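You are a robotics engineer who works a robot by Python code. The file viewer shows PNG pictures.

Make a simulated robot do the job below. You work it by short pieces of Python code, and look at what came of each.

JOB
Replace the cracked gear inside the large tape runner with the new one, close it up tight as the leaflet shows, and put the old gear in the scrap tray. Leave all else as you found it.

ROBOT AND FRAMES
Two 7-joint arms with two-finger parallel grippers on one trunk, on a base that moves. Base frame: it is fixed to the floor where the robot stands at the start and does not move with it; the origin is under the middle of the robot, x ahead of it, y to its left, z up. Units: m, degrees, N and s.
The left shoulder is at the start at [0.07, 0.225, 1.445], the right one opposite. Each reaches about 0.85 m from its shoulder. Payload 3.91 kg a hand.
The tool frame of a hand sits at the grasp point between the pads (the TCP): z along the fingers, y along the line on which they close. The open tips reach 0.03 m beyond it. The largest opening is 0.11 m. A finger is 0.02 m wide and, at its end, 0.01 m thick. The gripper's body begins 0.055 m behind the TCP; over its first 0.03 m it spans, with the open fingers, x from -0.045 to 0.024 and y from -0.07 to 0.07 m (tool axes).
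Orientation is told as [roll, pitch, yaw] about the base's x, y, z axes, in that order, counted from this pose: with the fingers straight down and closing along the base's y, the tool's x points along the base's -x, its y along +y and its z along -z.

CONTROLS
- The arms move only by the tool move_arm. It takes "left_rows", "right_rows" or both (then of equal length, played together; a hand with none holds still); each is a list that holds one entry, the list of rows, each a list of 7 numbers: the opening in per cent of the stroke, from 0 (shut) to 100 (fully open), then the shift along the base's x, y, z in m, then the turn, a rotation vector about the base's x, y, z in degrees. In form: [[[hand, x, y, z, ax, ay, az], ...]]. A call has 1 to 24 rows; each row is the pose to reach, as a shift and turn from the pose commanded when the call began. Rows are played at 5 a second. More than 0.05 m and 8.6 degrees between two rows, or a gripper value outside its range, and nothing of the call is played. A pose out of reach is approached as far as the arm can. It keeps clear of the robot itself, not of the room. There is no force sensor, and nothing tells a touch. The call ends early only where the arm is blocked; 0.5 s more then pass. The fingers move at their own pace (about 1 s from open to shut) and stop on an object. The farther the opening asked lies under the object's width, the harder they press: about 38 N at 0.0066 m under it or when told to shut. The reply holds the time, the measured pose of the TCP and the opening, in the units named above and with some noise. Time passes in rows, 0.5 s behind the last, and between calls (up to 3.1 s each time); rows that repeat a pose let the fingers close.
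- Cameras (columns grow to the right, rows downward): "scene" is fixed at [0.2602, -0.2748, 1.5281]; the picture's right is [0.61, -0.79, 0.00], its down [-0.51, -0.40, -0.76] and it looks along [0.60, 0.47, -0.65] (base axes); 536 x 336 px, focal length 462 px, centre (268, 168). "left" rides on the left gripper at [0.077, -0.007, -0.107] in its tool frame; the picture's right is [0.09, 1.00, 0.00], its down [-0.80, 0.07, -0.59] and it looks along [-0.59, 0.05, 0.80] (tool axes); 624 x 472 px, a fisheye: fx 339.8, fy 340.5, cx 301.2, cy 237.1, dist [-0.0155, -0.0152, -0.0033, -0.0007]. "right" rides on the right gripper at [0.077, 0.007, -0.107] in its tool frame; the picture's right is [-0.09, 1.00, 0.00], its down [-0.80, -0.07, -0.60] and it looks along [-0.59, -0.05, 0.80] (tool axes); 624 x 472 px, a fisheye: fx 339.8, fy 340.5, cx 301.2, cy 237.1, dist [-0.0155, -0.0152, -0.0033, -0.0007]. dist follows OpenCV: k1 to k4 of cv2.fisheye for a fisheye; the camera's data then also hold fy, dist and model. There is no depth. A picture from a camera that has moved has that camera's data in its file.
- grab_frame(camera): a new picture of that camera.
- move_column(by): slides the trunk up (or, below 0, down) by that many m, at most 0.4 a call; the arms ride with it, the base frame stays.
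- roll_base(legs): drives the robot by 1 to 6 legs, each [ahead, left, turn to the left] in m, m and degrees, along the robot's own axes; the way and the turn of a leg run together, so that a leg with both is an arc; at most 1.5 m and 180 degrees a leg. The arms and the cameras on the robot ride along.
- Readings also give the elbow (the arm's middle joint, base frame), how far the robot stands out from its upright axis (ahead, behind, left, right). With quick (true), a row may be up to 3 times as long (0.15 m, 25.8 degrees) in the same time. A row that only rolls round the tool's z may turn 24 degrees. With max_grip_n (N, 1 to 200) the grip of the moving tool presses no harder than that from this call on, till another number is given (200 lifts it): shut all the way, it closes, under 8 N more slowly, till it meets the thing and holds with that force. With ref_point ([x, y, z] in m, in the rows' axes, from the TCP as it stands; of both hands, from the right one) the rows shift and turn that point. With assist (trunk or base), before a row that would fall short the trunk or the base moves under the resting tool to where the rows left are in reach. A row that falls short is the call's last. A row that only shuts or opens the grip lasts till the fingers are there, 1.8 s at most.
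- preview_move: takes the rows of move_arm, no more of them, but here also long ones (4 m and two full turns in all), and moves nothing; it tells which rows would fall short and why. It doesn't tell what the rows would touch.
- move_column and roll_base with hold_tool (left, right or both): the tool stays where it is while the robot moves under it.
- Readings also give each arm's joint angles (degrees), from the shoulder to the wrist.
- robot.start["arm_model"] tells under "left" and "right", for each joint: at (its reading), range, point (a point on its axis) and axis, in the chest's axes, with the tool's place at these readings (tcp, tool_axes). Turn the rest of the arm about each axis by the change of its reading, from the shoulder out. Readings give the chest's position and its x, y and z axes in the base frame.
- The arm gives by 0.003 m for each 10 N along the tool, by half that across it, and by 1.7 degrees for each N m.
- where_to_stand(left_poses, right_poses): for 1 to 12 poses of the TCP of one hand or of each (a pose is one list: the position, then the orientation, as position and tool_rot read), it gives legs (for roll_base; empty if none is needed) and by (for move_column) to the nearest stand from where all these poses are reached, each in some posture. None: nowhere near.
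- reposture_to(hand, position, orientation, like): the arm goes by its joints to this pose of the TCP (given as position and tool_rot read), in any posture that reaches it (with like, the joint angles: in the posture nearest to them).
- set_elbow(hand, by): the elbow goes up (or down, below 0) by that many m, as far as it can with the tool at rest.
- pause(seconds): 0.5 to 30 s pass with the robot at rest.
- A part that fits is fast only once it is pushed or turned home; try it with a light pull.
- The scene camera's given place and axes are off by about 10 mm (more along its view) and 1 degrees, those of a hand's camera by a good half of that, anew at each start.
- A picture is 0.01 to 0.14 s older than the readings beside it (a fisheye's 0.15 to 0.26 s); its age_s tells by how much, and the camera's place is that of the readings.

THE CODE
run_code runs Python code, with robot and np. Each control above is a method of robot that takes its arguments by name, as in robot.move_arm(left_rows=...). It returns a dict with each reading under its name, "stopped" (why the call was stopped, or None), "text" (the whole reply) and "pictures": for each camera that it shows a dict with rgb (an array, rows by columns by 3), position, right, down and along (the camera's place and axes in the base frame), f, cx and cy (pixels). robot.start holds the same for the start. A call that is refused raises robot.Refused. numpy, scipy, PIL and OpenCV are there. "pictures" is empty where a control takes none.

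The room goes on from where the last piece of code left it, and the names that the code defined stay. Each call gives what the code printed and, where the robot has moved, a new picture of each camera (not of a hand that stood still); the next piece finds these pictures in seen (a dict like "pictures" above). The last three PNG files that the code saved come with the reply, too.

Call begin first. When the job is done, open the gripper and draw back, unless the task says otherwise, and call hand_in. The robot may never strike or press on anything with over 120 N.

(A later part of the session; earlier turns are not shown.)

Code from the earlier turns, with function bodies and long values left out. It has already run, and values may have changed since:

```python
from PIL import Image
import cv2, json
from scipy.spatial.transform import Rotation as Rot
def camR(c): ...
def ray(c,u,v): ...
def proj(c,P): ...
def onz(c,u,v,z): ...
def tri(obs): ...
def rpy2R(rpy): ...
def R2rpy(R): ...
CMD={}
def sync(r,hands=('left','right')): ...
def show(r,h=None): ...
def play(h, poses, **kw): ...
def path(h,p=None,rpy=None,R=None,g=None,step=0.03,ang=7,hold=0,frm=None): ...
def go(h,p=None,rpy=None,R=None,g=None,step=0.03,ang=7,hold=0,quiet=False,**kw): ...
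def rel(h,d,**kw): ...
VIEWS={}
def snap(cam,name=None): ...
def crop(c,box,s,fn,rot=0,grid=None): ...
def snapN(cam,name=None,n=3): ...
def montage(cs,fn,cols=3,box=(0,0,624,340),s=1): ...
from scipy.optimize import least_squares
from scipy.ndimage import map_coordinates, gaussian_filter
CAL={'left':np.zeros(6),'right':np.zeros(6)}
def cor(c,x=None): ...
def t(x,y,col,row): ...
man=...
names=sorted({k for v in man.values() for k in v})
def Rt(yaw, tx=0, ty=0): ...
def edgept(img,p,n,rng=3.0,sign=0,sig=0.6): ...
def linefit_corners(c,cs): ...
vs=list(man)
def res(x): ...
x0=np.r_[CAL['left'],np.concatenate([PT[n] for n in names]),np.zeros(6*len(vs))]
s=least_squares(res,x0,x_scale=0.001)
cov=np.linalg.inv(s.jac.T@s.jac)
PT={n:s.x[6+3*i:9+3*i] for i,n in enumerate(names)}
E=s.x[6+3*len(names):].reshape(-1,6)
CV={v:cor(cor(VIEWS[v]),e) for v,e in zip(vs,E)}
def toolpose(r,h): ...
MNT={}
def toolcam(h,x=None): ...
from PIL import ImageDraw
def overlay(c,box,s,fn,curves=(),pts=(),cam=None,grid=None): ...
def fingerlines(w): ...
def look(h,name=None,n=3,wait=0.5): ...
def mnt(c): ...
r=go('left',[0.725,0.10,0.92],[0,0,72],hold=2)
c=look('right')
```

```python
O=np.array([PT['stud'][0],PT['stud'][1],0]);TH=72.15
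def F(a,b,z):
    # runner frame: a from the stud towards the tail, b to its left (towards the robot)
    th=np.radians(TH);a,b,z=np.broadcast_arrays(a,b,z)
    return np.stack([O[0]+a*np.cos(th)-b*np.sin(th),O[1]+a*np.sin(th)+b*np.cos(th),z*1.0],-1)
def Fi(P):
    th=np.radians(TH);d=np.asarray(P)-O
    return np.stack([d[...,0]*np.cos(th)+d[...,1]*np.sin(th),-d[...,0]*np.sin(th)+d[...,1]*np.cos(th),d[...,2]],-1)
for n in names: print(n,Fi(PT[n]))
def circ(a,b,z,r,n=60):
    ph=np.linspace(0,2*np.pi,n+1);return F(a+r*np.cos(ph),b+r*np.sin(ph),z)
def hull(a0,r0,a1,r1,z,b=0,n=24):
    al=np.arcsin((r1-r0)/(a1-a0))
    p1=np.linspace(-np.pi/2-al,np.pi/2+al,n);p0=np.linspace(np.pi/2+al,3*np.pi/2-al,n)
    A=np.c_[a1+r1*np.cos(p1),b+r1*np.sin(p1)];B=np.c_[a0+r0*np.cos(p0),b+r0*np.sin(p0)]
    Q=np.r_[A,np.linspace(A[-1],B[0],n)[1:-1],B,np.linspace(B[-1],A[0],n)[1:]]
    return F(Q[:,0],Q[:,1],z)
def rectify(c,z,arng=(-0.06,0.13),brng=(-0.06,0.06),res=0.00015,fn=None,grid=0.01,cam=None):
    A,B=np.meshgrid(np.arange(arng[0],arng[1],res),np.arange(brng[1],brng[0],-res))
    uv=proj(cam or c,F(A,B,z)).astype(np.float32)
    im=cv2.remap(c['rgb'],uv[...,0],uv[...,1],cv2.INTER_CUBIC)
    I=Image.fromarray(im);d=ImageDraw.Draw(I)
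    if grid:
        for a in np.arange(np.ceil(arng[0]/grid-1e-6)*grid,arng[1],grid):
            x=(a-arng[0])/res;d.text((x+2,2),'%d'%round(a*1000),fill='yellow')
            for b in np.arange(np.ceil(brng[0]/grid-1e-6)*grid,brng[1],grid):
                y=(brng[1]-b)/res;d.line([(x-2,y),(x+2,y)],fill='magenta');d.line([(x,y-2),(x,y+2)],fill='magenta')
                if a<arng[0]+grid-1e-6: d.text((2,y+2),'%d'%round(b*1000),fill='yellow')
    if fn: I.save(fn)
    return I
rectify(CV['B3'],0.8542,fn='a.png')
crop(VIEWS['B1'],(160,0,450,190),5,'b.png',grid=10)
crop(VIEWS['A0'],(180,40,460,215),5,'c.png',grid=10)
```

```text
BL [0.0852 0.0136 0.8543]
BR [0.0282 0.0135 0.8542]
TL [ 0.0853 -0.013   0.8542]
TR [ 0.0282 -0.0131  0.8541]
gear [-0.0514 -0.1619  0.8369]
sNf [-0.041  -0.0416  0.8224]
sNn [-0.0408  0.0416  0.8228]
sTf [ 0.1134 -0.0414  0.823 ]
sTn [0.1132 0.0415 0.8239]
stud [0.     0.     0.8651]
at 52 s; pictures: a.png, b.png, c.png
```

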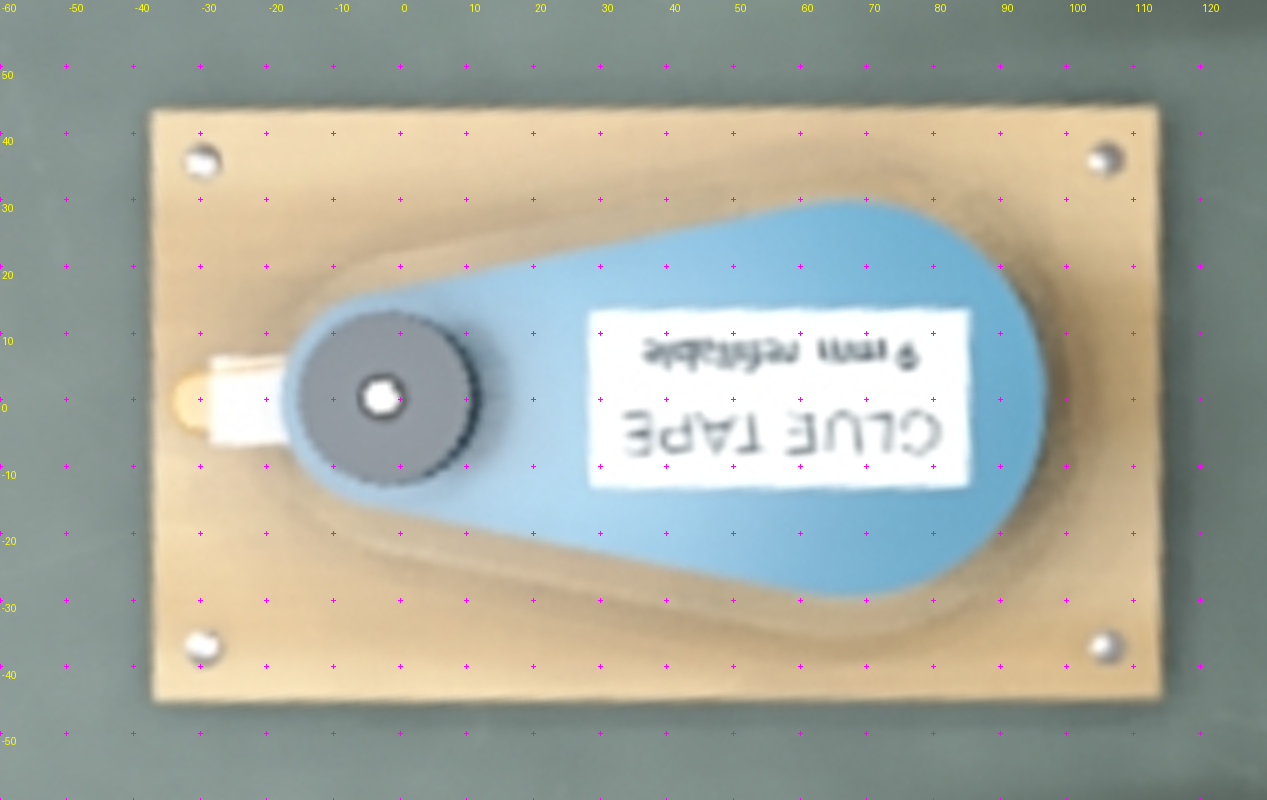

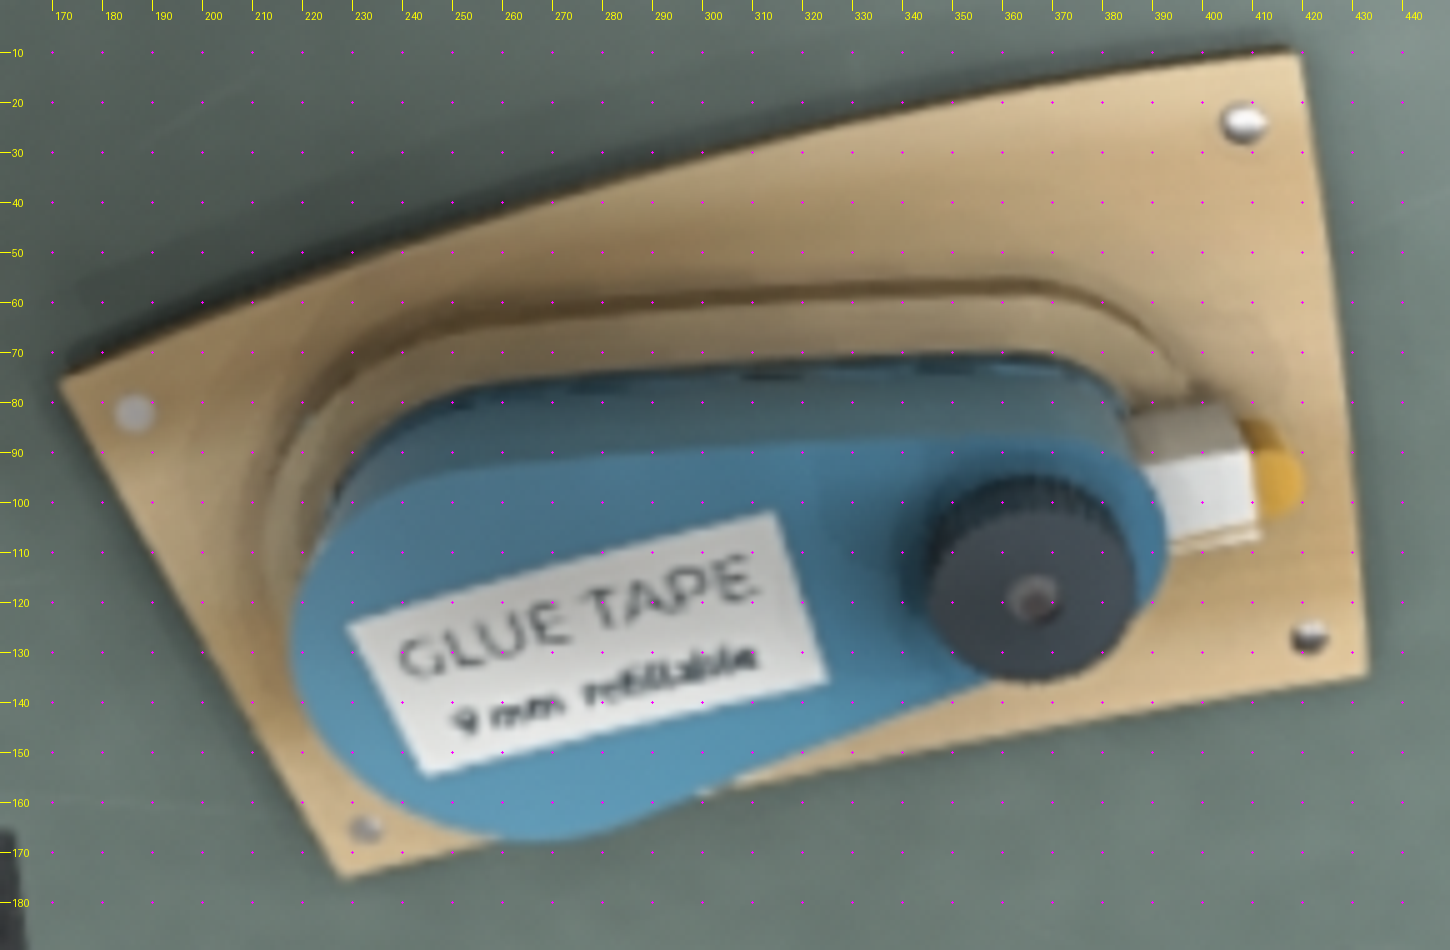

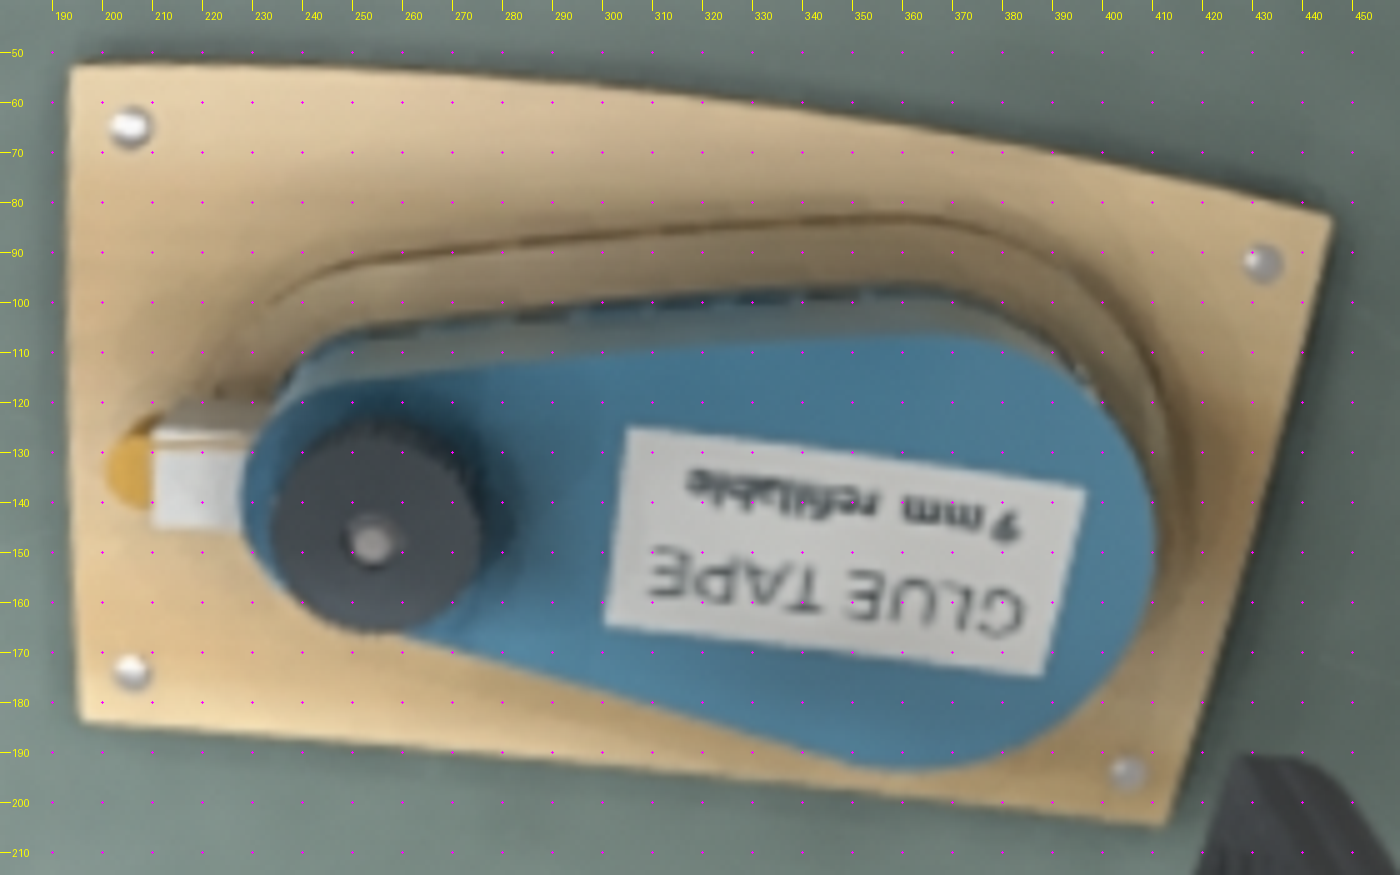

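```python
rectify(CV['A0'],0.819,arng=(-0.25,0.40),brng=(-0.32,0.16),res=0.0005,fn='a.png',grid=0.05)
rectify(CV['B0'],0.819,arng=(-0.40,0.35),brng=(-0.32,0.16),res=0.0005,fn='b.png',grid=0.05)
rectify(cor(VIEWS['leaf5']),0.819,arng=(-0.25,0.40),brng=(-0.32,0.16),res=0.0005,fn='c.png',grid=0.05)
```

```text
at 52 s; pictures: a.png, b.png, c.png
```

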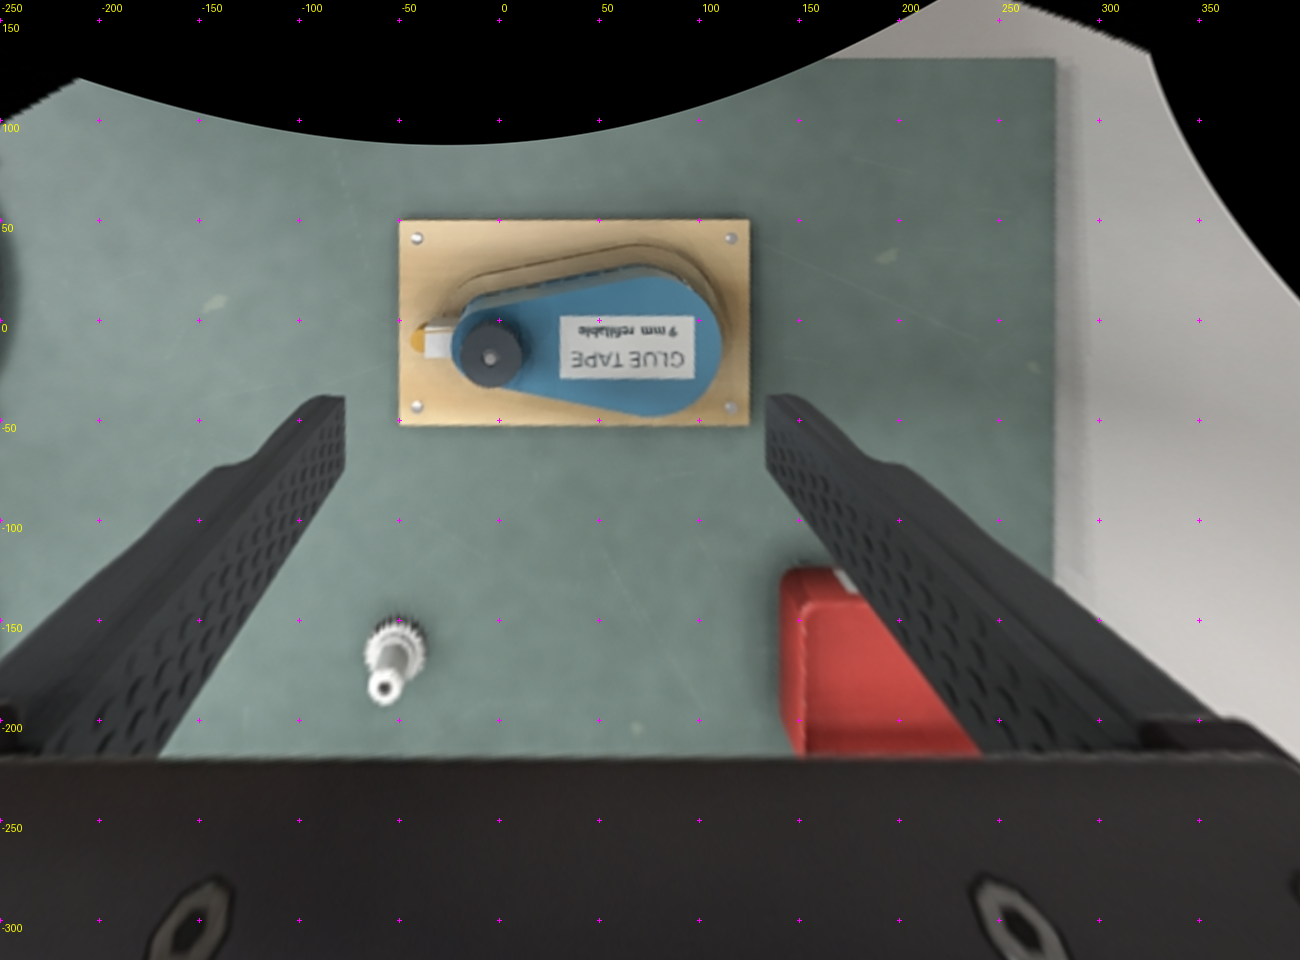

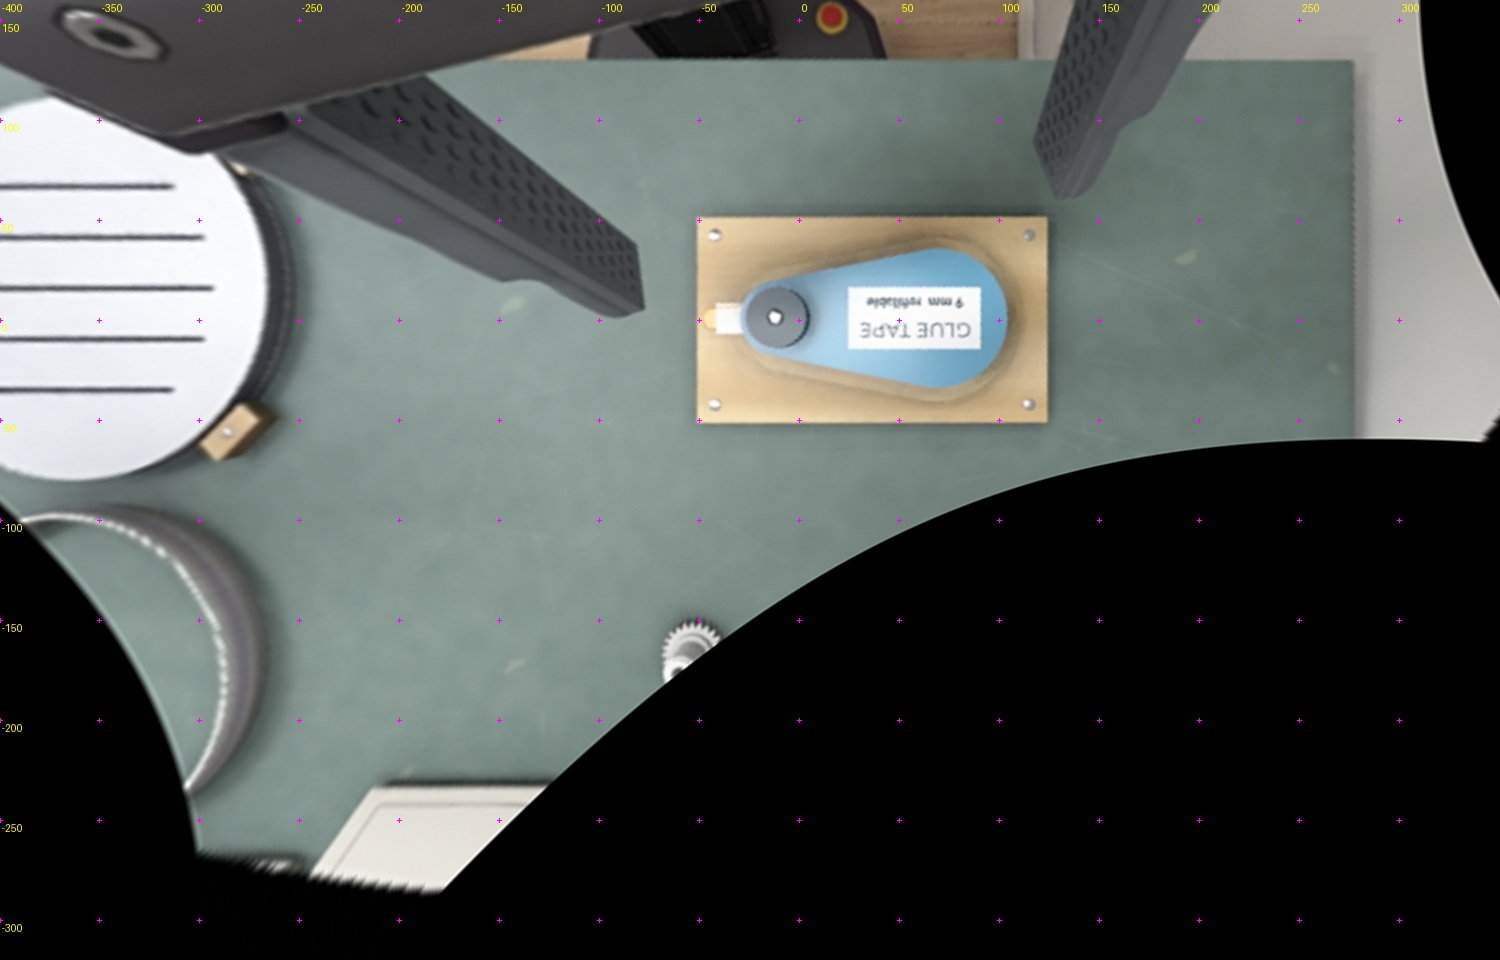

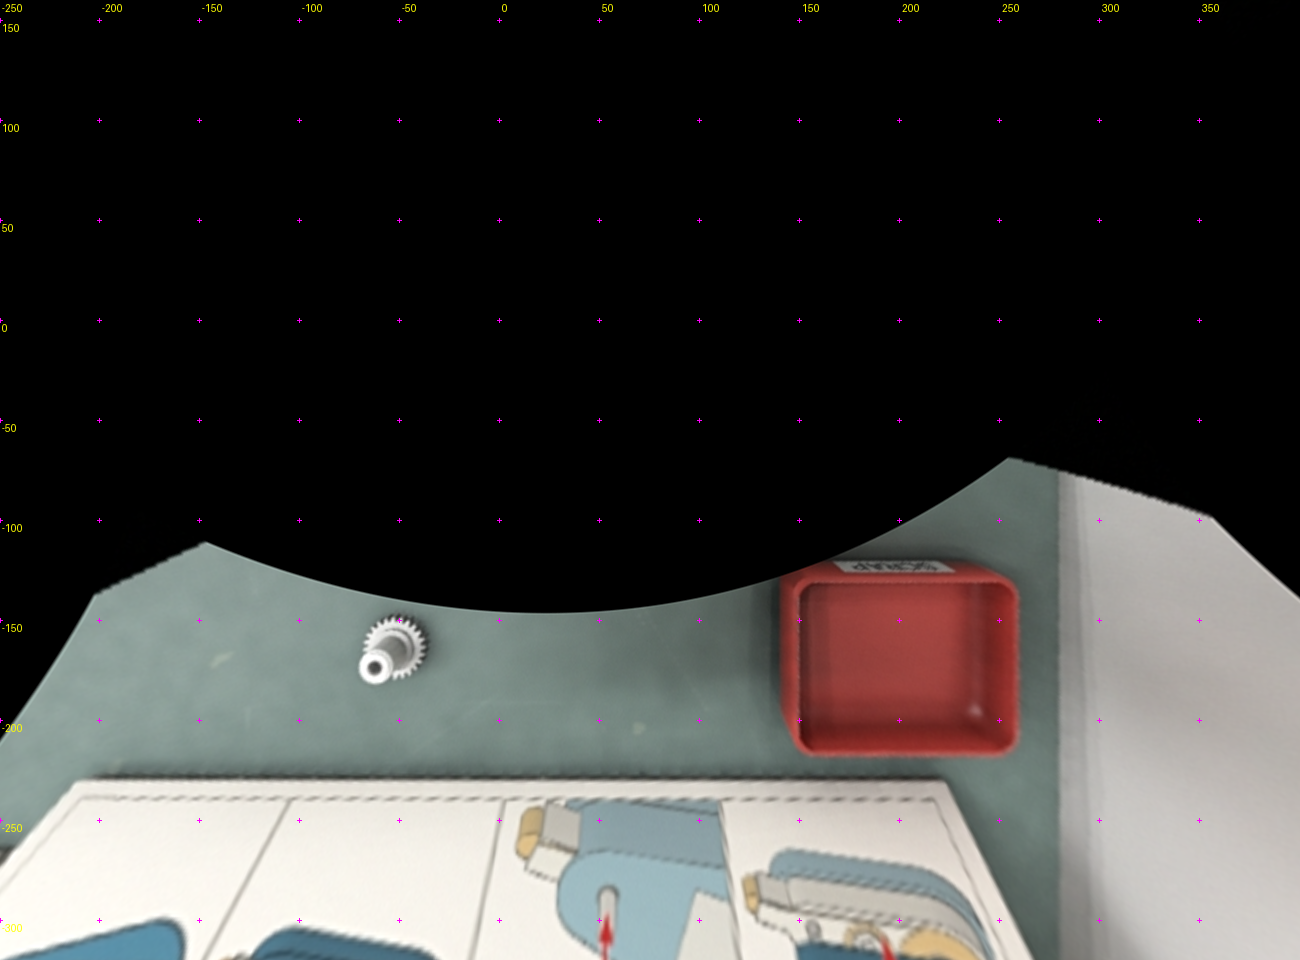

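```python
r=go('left',F(0.04,0,0.93),[0,0,72],hold=1)
Rr=rpy2R([0,-48,35])
camp=F(-0.225,0.18,0.925)
pr=camp-Rr@MNT['right'][0]
print(pr)
p0,R0_=CMD['right']
rows=[]
for p,R in [(np.array([0.62,-0.17,1.02]),rpy2R([0,-45,15])),(pr,Rr)]:
    rows.append([100]+list(p-p0)+list(Rot.from_matrix(R@R0_.T).as_rotvec(degrees=True)))
print(robot.preview_move(right_rows=[rows])['text'])
```

```text
left [0.727  0.1135 0.9294] [-0.1, 0.2, 71.8] w 0.1098 q [2.7, -3.0, -21.3, 85.5, 58.7, -88.1, 34.5]
[ 0.5867 -0.0163  0.9085]
every row is in reach
at 52 s; pictures: scene, left
```

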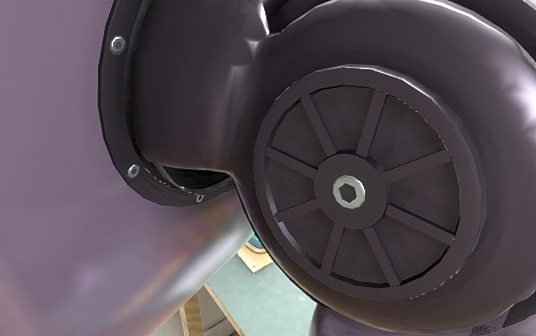

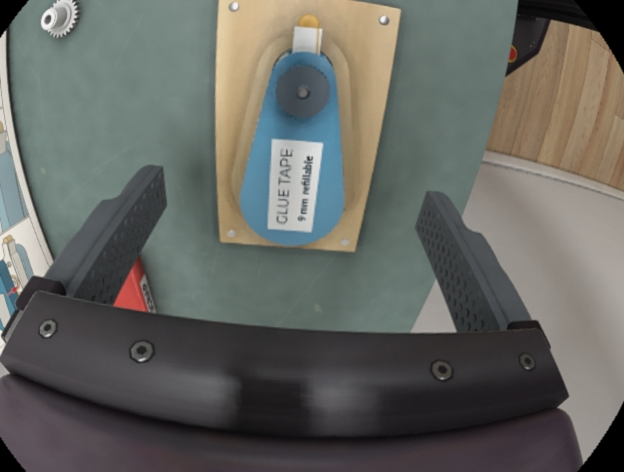

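```python
r=go('right',[0.62,-0.15,0.99],[0,-35,15],hold=2)
look('right','R1')
if not r.get('bad'):
    r=go('right',[0.59,-0.05,0.94],[0,-35,35],hold=2)
    look('right','R2')
if not r.get('bad'):
    r=go('right',pr,R=Rr,hold=2)
    look('right','R3')
print(r['text'])
montage([VIEWS[k] for k in ('R1','R2','R3') if k in VIEWS],'a.png',cols=2,s=1.2)
```

```text
right [ 0.6179 -0.1478  0.9902] [0.0, -35.2, 15.0] w 0.1099 q [-8.7, 50.8, -60.6, 125.4, 26.4, -53.2, 34.4]
right [ 0.5885 -0.0494  0.9418] [-0.1, -34.8, 35.1] w 0.1099 q [-3.9, 38.0, -68.7, 113.3, 18.9, -47.1, 23.2]
right [ 0.5845 -0.015   0.9095] [0.0, -48.2, 34.9] w 0.1099 q [-3.9, 31.9, -76.3, 100.5, 32.1, -26.7, 18.9]
time: 58.4
left_position: [0.7274, 0.1126, 0.9285]
left_tool_rot: [0.0, 0.2, 71.8]
left_grip_width: 0.1098
left_joint angles: [2.8, -3.2, -21.1, 85.2, 58.5, -87.9, 34.5]
left_elbow: [0.3992, 0.1694, 1.145]
right_position: [0.5845, -0.015, 0.9095]
right_tool_rot: [0.0, -48.2, 34.9]
right_grip_width: 0.1099
right_joint angles: [-3.9, 31.9, -76.3, 100.5, 32.1, -26.7, 18.9]
right_elbow: [0.3552, -0.3965, 1.1825]
right joints allow a turn about the tool's z of: [200.0, -240.0]
trunk travel left (down, up): [-0.94, 0.0]
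robot x, y, heading: [0.2935, -0.0289, 0.3]
stands out: [0.5, 0.265, 0.282, 0.438]
chest position: [0.3014, -0.0306, 1.445]
chest axes: [[1.0, 0.0014, -0.0022], [-0.0013, 1.0, 0.0005], [0.0022, -0.0005, 1.0]]
at 59 s; pictures: scene, right, a.png
```

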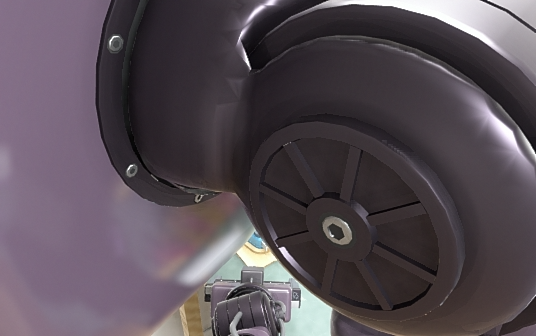

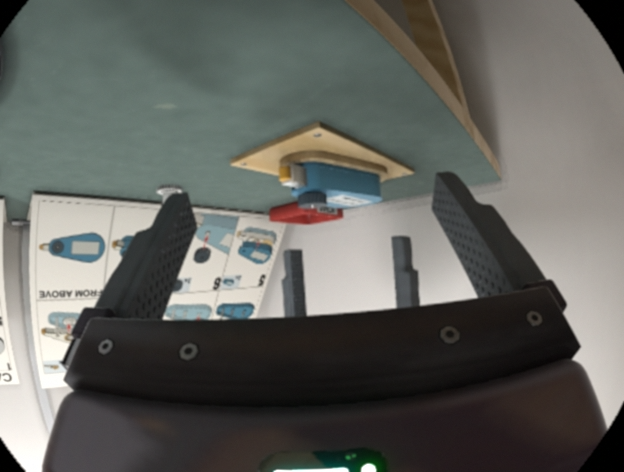

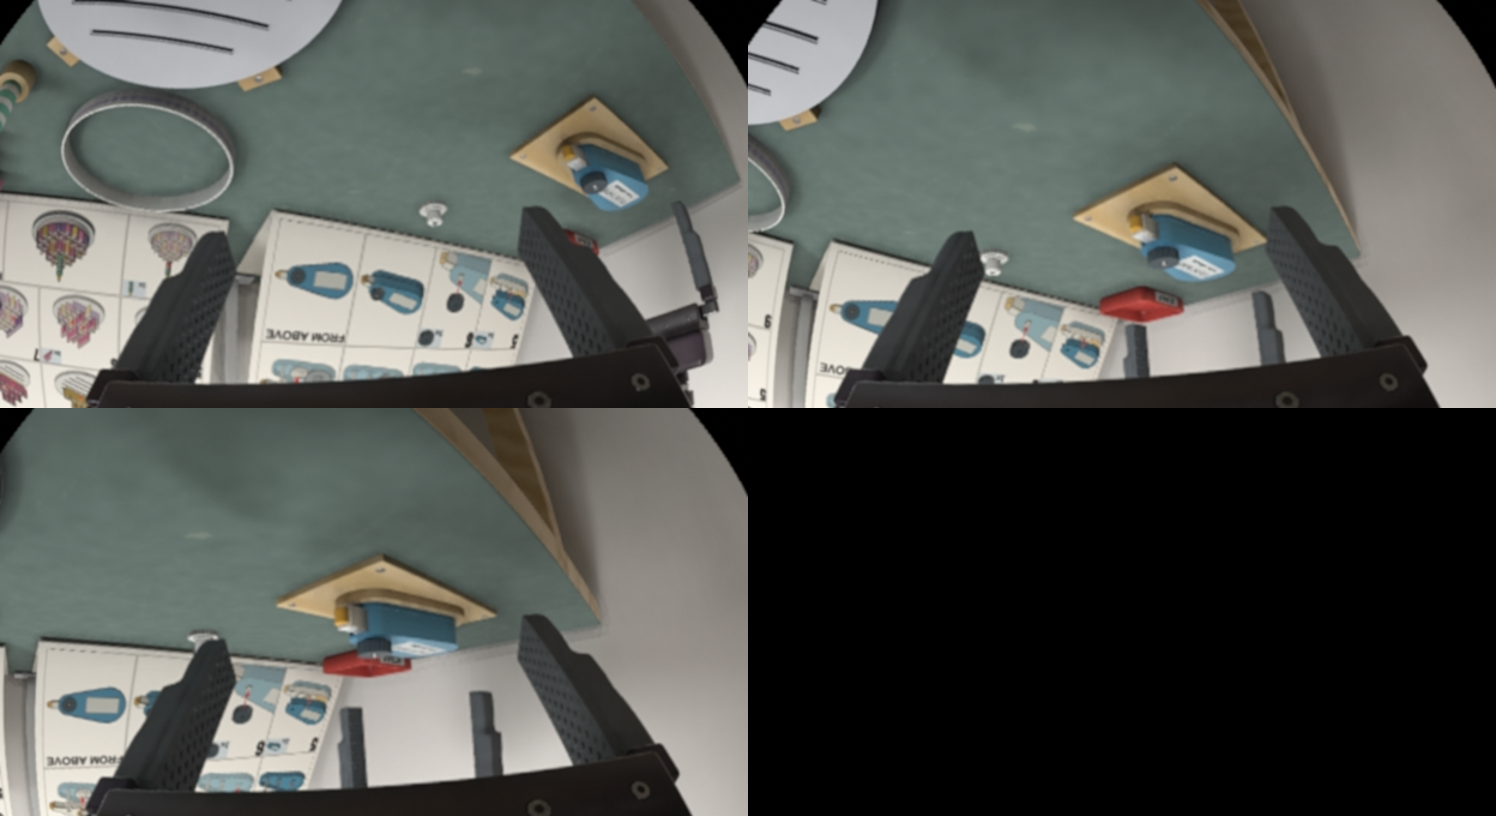

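```python
def edges(img,cam,P,rng=2.5,sign=0,inward=None,ming=4):
    # P: polyline 3D; returns idx, found uv, normals
    uv=proj(cam,P);T=np.gradient(uv,axis=0);T/=np.linalg.norm(T,axis=1)[:,None]+1e-12
    N=np.c_[-T[:,1],T[:,0]]
    if inward is not None:
        ci=proj(cam,inward);sg=np.sign(np.sum(N*(ci-uv),1));N*=sg[:,None]
    I=[];U=[];NN=[]
    for i,(p,n) in enumerate(zip(uv,N)):
        if not(4<p[0]<620 and 4<p[1]<468): continue
        q,g=edgept(img,p,n,rng,sign)
        if g>ming and abs((q-p)@n)<rng-0.1: I.append(i);U.append(q);NN.append(n)
    return np.array(I,int),np.array(U).reshape(-1,2),np.array(NN).reshape(-1,2)
def boardP(x):
    a0,a1,b0,b1,z,sk=x;s=np.linspace(0.04,0.96,30);s2=np.linspace(0.06,0.94,18)
    return [F(a0+(a1-a0)*s,b0+sk*(s-.5)*0.17,z),F(a0+(a1-a0)*s,b1+sk*(s-.5)*0.17,z),F(a0-sk*(s2-.5)*0.1,b0+(b1-b0)*s2,z),F(a1-sk*(s2-.5)*0.1,b0+(b1-b0)*s2,z)]
def woodmask(c,U,N):
    im=c['rgb'].astype(float);ok=[]
    for u,n in zip(U,N):
        a=im[int(np.clip(round(u[1]+2.5*n[1]),0,471)),int(np.clip(round(u[0]+2.5*n[0]),0,623))];b=im[int(np.clip(round(u[1]-6*n[1]),0,471)),int(np.clip(round(u[0]-6*n[0]),0,623))]
        ok.append(a[0]>a[2]*1.15 and a[0]>a[1]*1.03 and b[1]>b[0]*1.05 and b[1]>=b[2]*0.98)
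    return np.array(ok,bool)
def boardobs(c,x,rng=2.5):
    img=c['rgb'][...,0].astype(float);out=[]
    for P in boardP(x):
        I,U,N=edges(img,c,P,rng,+1,F(0.036,0,x[4]));m=woodmask(c,U,N) if len(I) else np.zeros(0,bool)
        out.append((I[m],U[m],N[m]))
    return out
def eres(c,Ps,obs): return np.concatenate([np.sum((proj(c,P[I])-U)*N,1) if len(I) else np.zeros(0) for P,(I,U,N) in zip(Ps,obs)])
BX=np.array([-0.050,0.1225,-0.0505,0.0505,0.8225,0])
for it in range(2):
    ob={v:boardobs(CV[v],BX) for v in CV}
    s=least_squares(lambda x:np.concatenate([eres(CV[v],boardP(x),ob[v]) for v in CV]),BX,x_scale=0.001,loss='soft_l1',f_scale=0.3);BX=s.x
    print(BX,len(s.fun),s.fun.std())
def fitcurve(fun,x0,cams,chan,sign,inward,rng=2.5,it=3,ming=4,prior=None,verbose=True):
    x=np.array(x0,float);xi=x.copy()
    for k in range(it):
        obs=[[edges(chan(c),c,P,rng if k==0 else min(rng,2.0),sign,inward(x) if inward else None,ming) for P in fun(x)] for c in cams]
        f=lambda x:np.concatenate([eres(c,fun(x),o) for c,o in zip(cams,obs)]+([(x-xi)/np.array(prior)] if prior is not None else []))
        s=least_squares(f,x,x_scale=0.001,loss='cauchy',f_scale=0.3);x=s.x
    if verbose: print('fit',x*1000,'n',len(s.fun),'med',np.median(np.abs(s.fun)))
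    return x
lum=lambda c:c['rgb'].astype(float).mean(2)
blue=lambda c:c['rgb'][...,2].astype(float)
cams=list(CV.values())
COV=fitcurve(lambda x:[hull(x[0],x[1],x[2],x[3],x[4],x[5])],[-0.002,0.016,0.0675,0.0295,0.854,0],cams,blue,+1,lambda x:F(0.03,0,x[4]))
NUT=fitcurve(lambda x:[circ(x[0],x[1],x[2],x[3])],[0,0,0.864,0.0125],cams,blue,0,None,ming=2)
overlay(CV['B1'],(160,0,450,190),5,'a.png',curves=[(hull(*COV),'red'),(circ(*NUT),'red'),(circ(NUT[0],NUT[1],COV[4],NUT[3]),'yellow'),(hull(*COV[:4],COV[4]-0.018),'yellow')]+[(P,'red') for P in boardP(BX)])
```

```text
[-0.0497  0.1224 -0.0503  0.0508  0.8232  0.0015] 955 0.2598245336171184
[-0.0497  0.1224 -0.0503  0.0508  0.8232  0.0015] 957 0.26042835662987496
fit [ -2.1929  16.3407  66.7788  29.9429 854.1802   0.215 ] n 894 med 0.24646036947706934
fit [  0.0025   0.1951 864.7709  12.3882] n 591 med 0.2502449112897651
at 59 s; pictures: a.png
```

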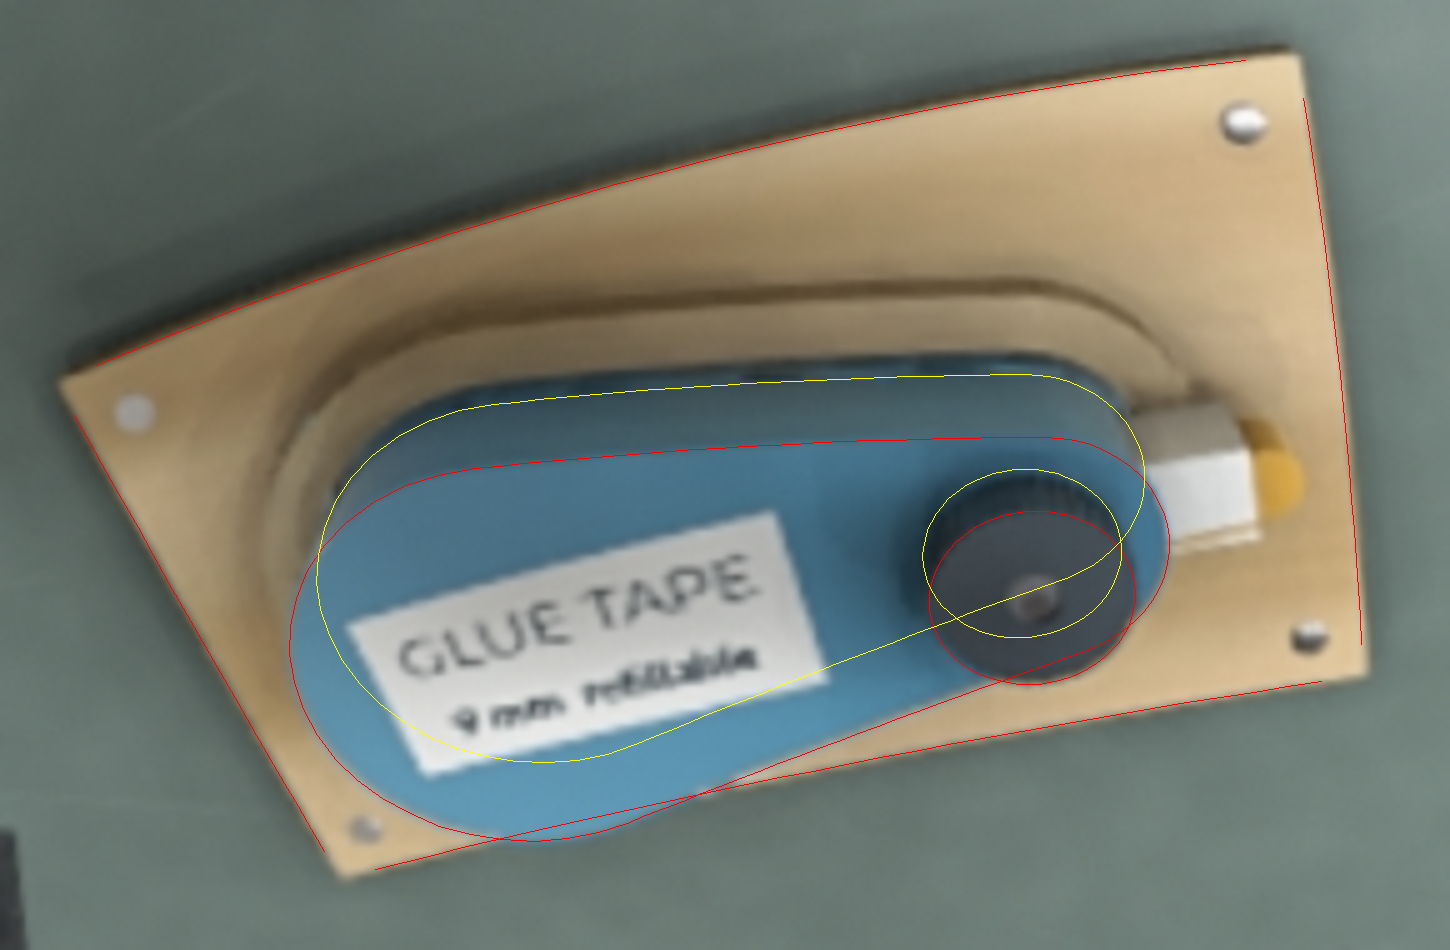

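```python
r=go('left',F(0.0,0,0.925),[0,0,72],g=100,hold=2)
look('left','G110')
r=go('left',g=65,hold=5);look('left','G70')
r=go('left',g=32,hold=5);look('left','G35')
tc=toolcam('left')
ims=[overlay(VIEWS[k],(110,140,500,340),3.5,None,curves=[(P,'red') for P in fingerlines(VIEWS[k]['w'])],cam=tc,grid=10) for k in ('G110','G70','G35')]
for I,f in zip(ims,'abc'): I.save(f+'.png')
```

```text
left [0.7148 0.0748 0.9231] [-0.1, 0.2, 71.8] w 0.1098 q [2.3, -4.9, -26.1, 84.0, 60.7, -86.2, 37.4]
left [0.7146 0.0745 0.923 ] [0.0, 0.2, 71.8] w 0.0721 q [2.3, -4.9, -26.1, 83.9, 60.7, -86.3, 37.4]
left [0.715  0.0748 0.9234] [0.1, 0.2, 71.8] w 0.0351 q [2.5, -4.8, -26.2, 83.9, 60.7, -86.5, 37.4]
at 65 s; pictures: scene, left, a.png, b.png, c.png
```

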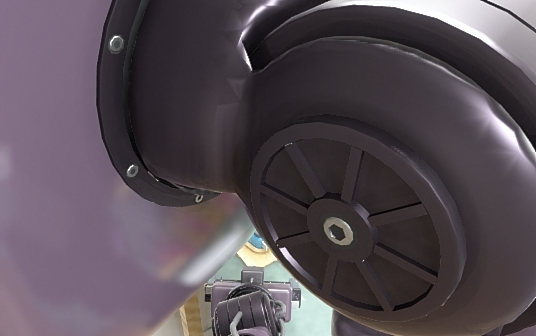

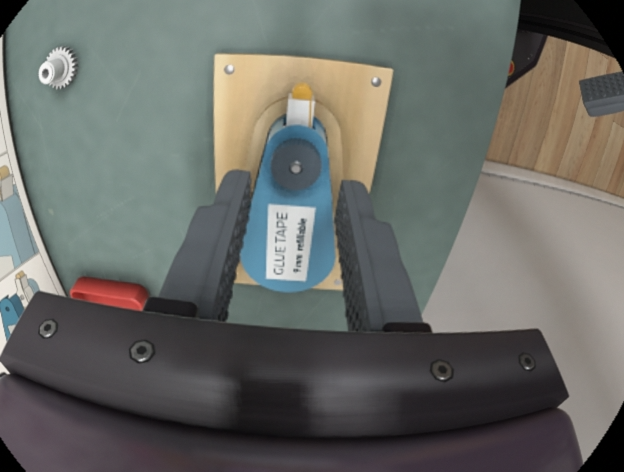

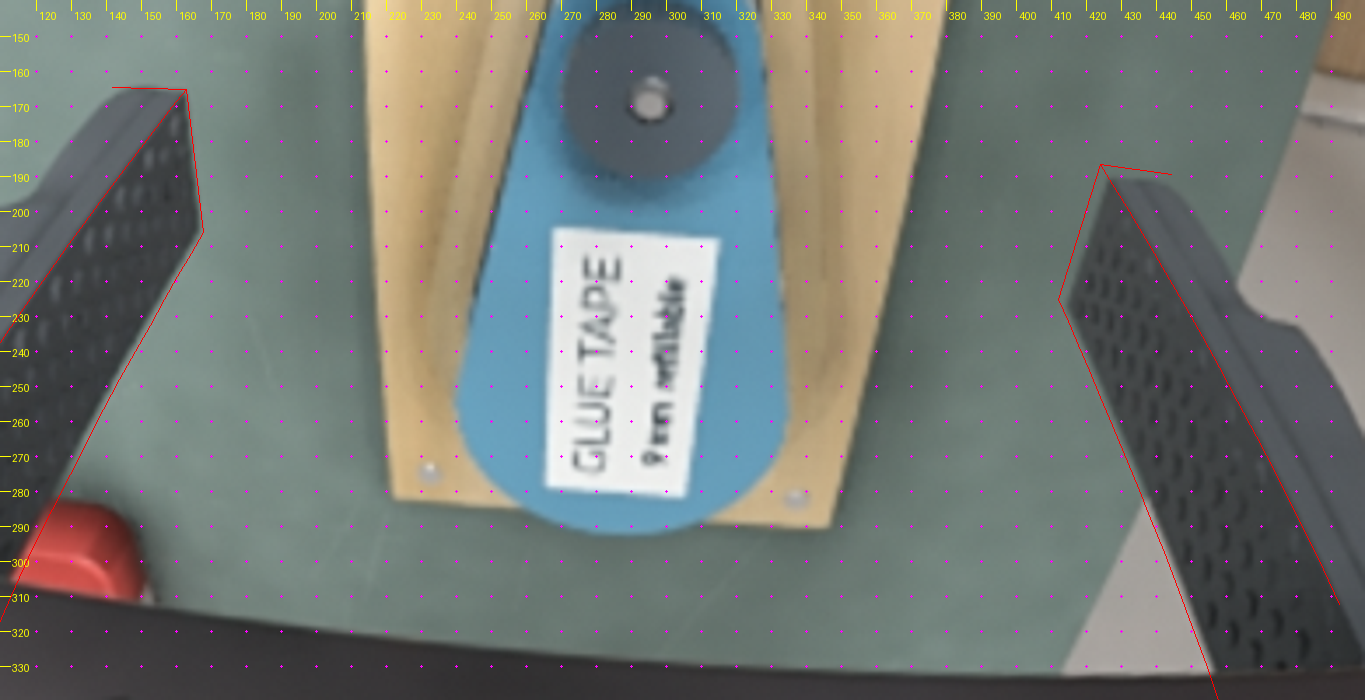

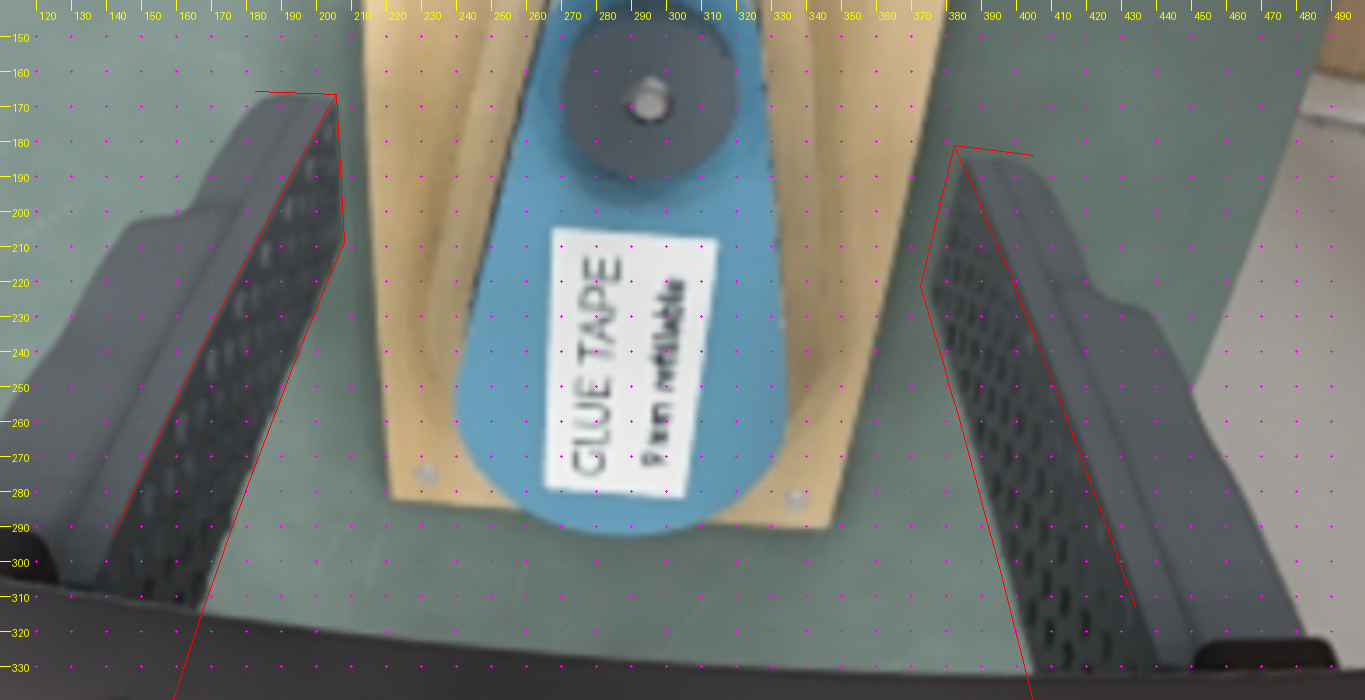

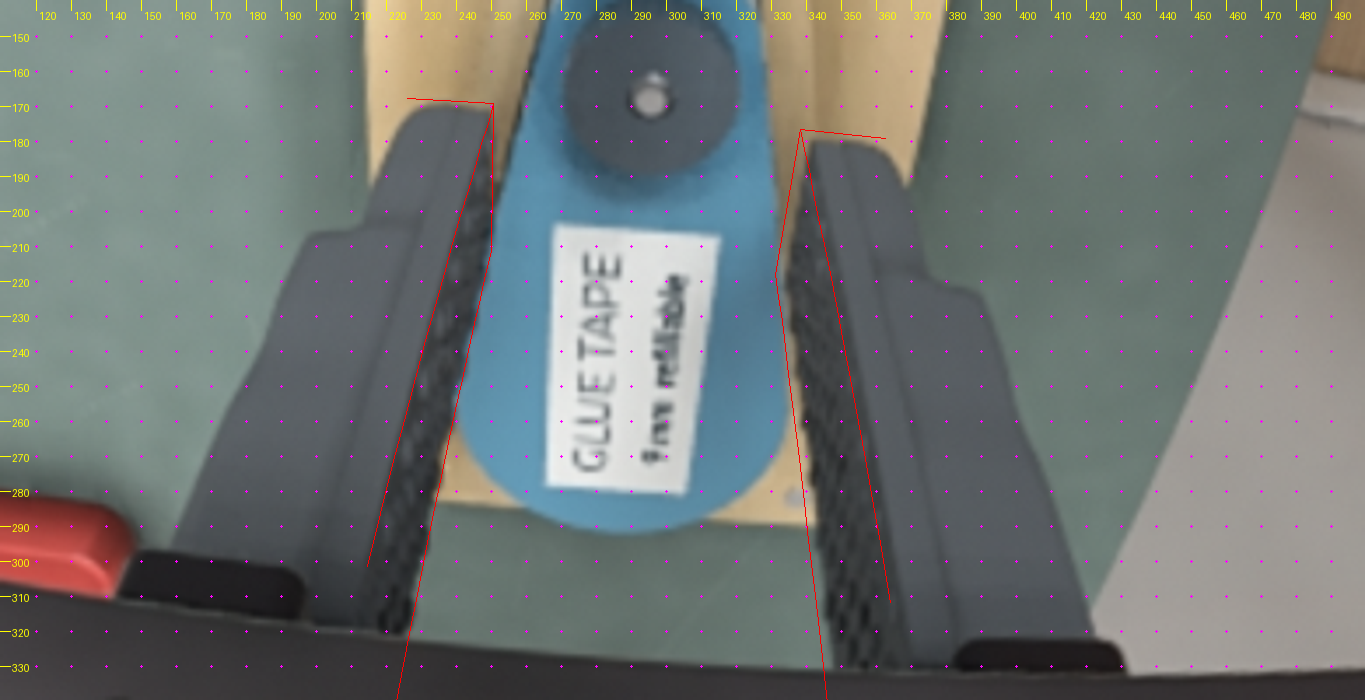

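```python
def fingerP(w,hw=0.01,zt=0.03,dw=0):
    out=[]
    for sg in (-1,1):
        y=sg*(w+dw)/2
        out.append(np.array([[hw,y+sg*d,zt] for d in np.linspace(0.001,0.006,6)]))
        out.append(np.array([[x,y,zt] for x in np.linspace(-0.008,0.008,10)]))
        out.append(np.array([[-hw,y,z] for z in np.linspace(0.027,-0.005,14)]))
        out.append(np.array([[hw,y,z] for z in np.linspace(0.027,-0.025,14)]))
    return out
def tcam(h,x,rgb=None):
    c=toolcam(h,x)
    if rgb is not None: c['rgb']=rgb
    return c
FV=[(VIEWS[k]['rgb'],VIEWS[k]['w']) for k in ('G110','G70','G35')]+[(VIEWS[k]['rgb'],0.1098) for k in ('B3','B4','A4','A0')]
x=np.r_[CAL['left'],0.01,0]
for it in range(4):
    fobs=[[edges(rgb.astype(float).mean(2),tcam('left',x[:6]),P,4.5 if it==0 else 2,0,None,3) for P in fingerP(w,x[6],0.03,x[7])] for rgb,w in FV]
    f=lambda x:np.concatenate([eres(tcam('left',x[:6]),fingerP(w,x[6],0.03,x[7]),o) for (rgb,w),o in zip(FV,fobs)])
    s=least_squares(lambda x:np.r_[f(x),(x[3:6]-CAL['left'][3:])/0.01],x,x_scale=0.001,loss='soft_l1',f_scale=0.3);x=s.x
    print(x[:3]*1000,np.degrees(x[3:6]),x[6:]*1000,np.median(np.abs(s.fun)),len(s.fun))
print(CAL['left'][:3]*1000,np.degrees(CAL['left'][3:]))
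cov=np.linalg.inv(s.jac.T@s.jac)*0.5**2;print(np.sqrt(np.diag(cov))*1000)
FX=x
tc=tcam('left',x[:6]);print(tc['position'])
ims=[overlay(VIEWS[k],(110,140,500,340),3.5,None,curves=[(P,'red') for P in fingerP(VIEWS[k]['w'],x[6],0.03,x[7])],cam=tc) for k in ('G110','G35')]
for I,f in zip(ims,'ab'): I.save(f+'.png')
```

```text
[ 1.6141 -2.0424 14.7376] [-0.2317  0.4406 -1.0088] [9.6676 1.1361] 0.11626768187474201 585
[ 1.6662 -2.1339 14.631 ] [-0.2943  0.4202 -0.9875] [9.6985 1.2159] 0.13051077029228586 588
[ 1.6608 -2.1528 14.6248] [-0.3044  0.422  -0.9896] [9.7002 1.2196] 0.12554482754369872 589
[ 1.6589 -2.1487 14.6255] [-0.3024  0.4228 -0.989 ] [9.7017 1.2187] 0.12625064279206047 589
[ 2.5726 -1.3972 14.2808] [-0.1982  0.2111 -0.4496]
[0.1103 0.1505 0.1336 1.1474 0.7532 0.3796 0.022  0.0942]
[ 0.0693 -0.0039 -0.0913]
at 65 s; pictures: a.png, b.png
```

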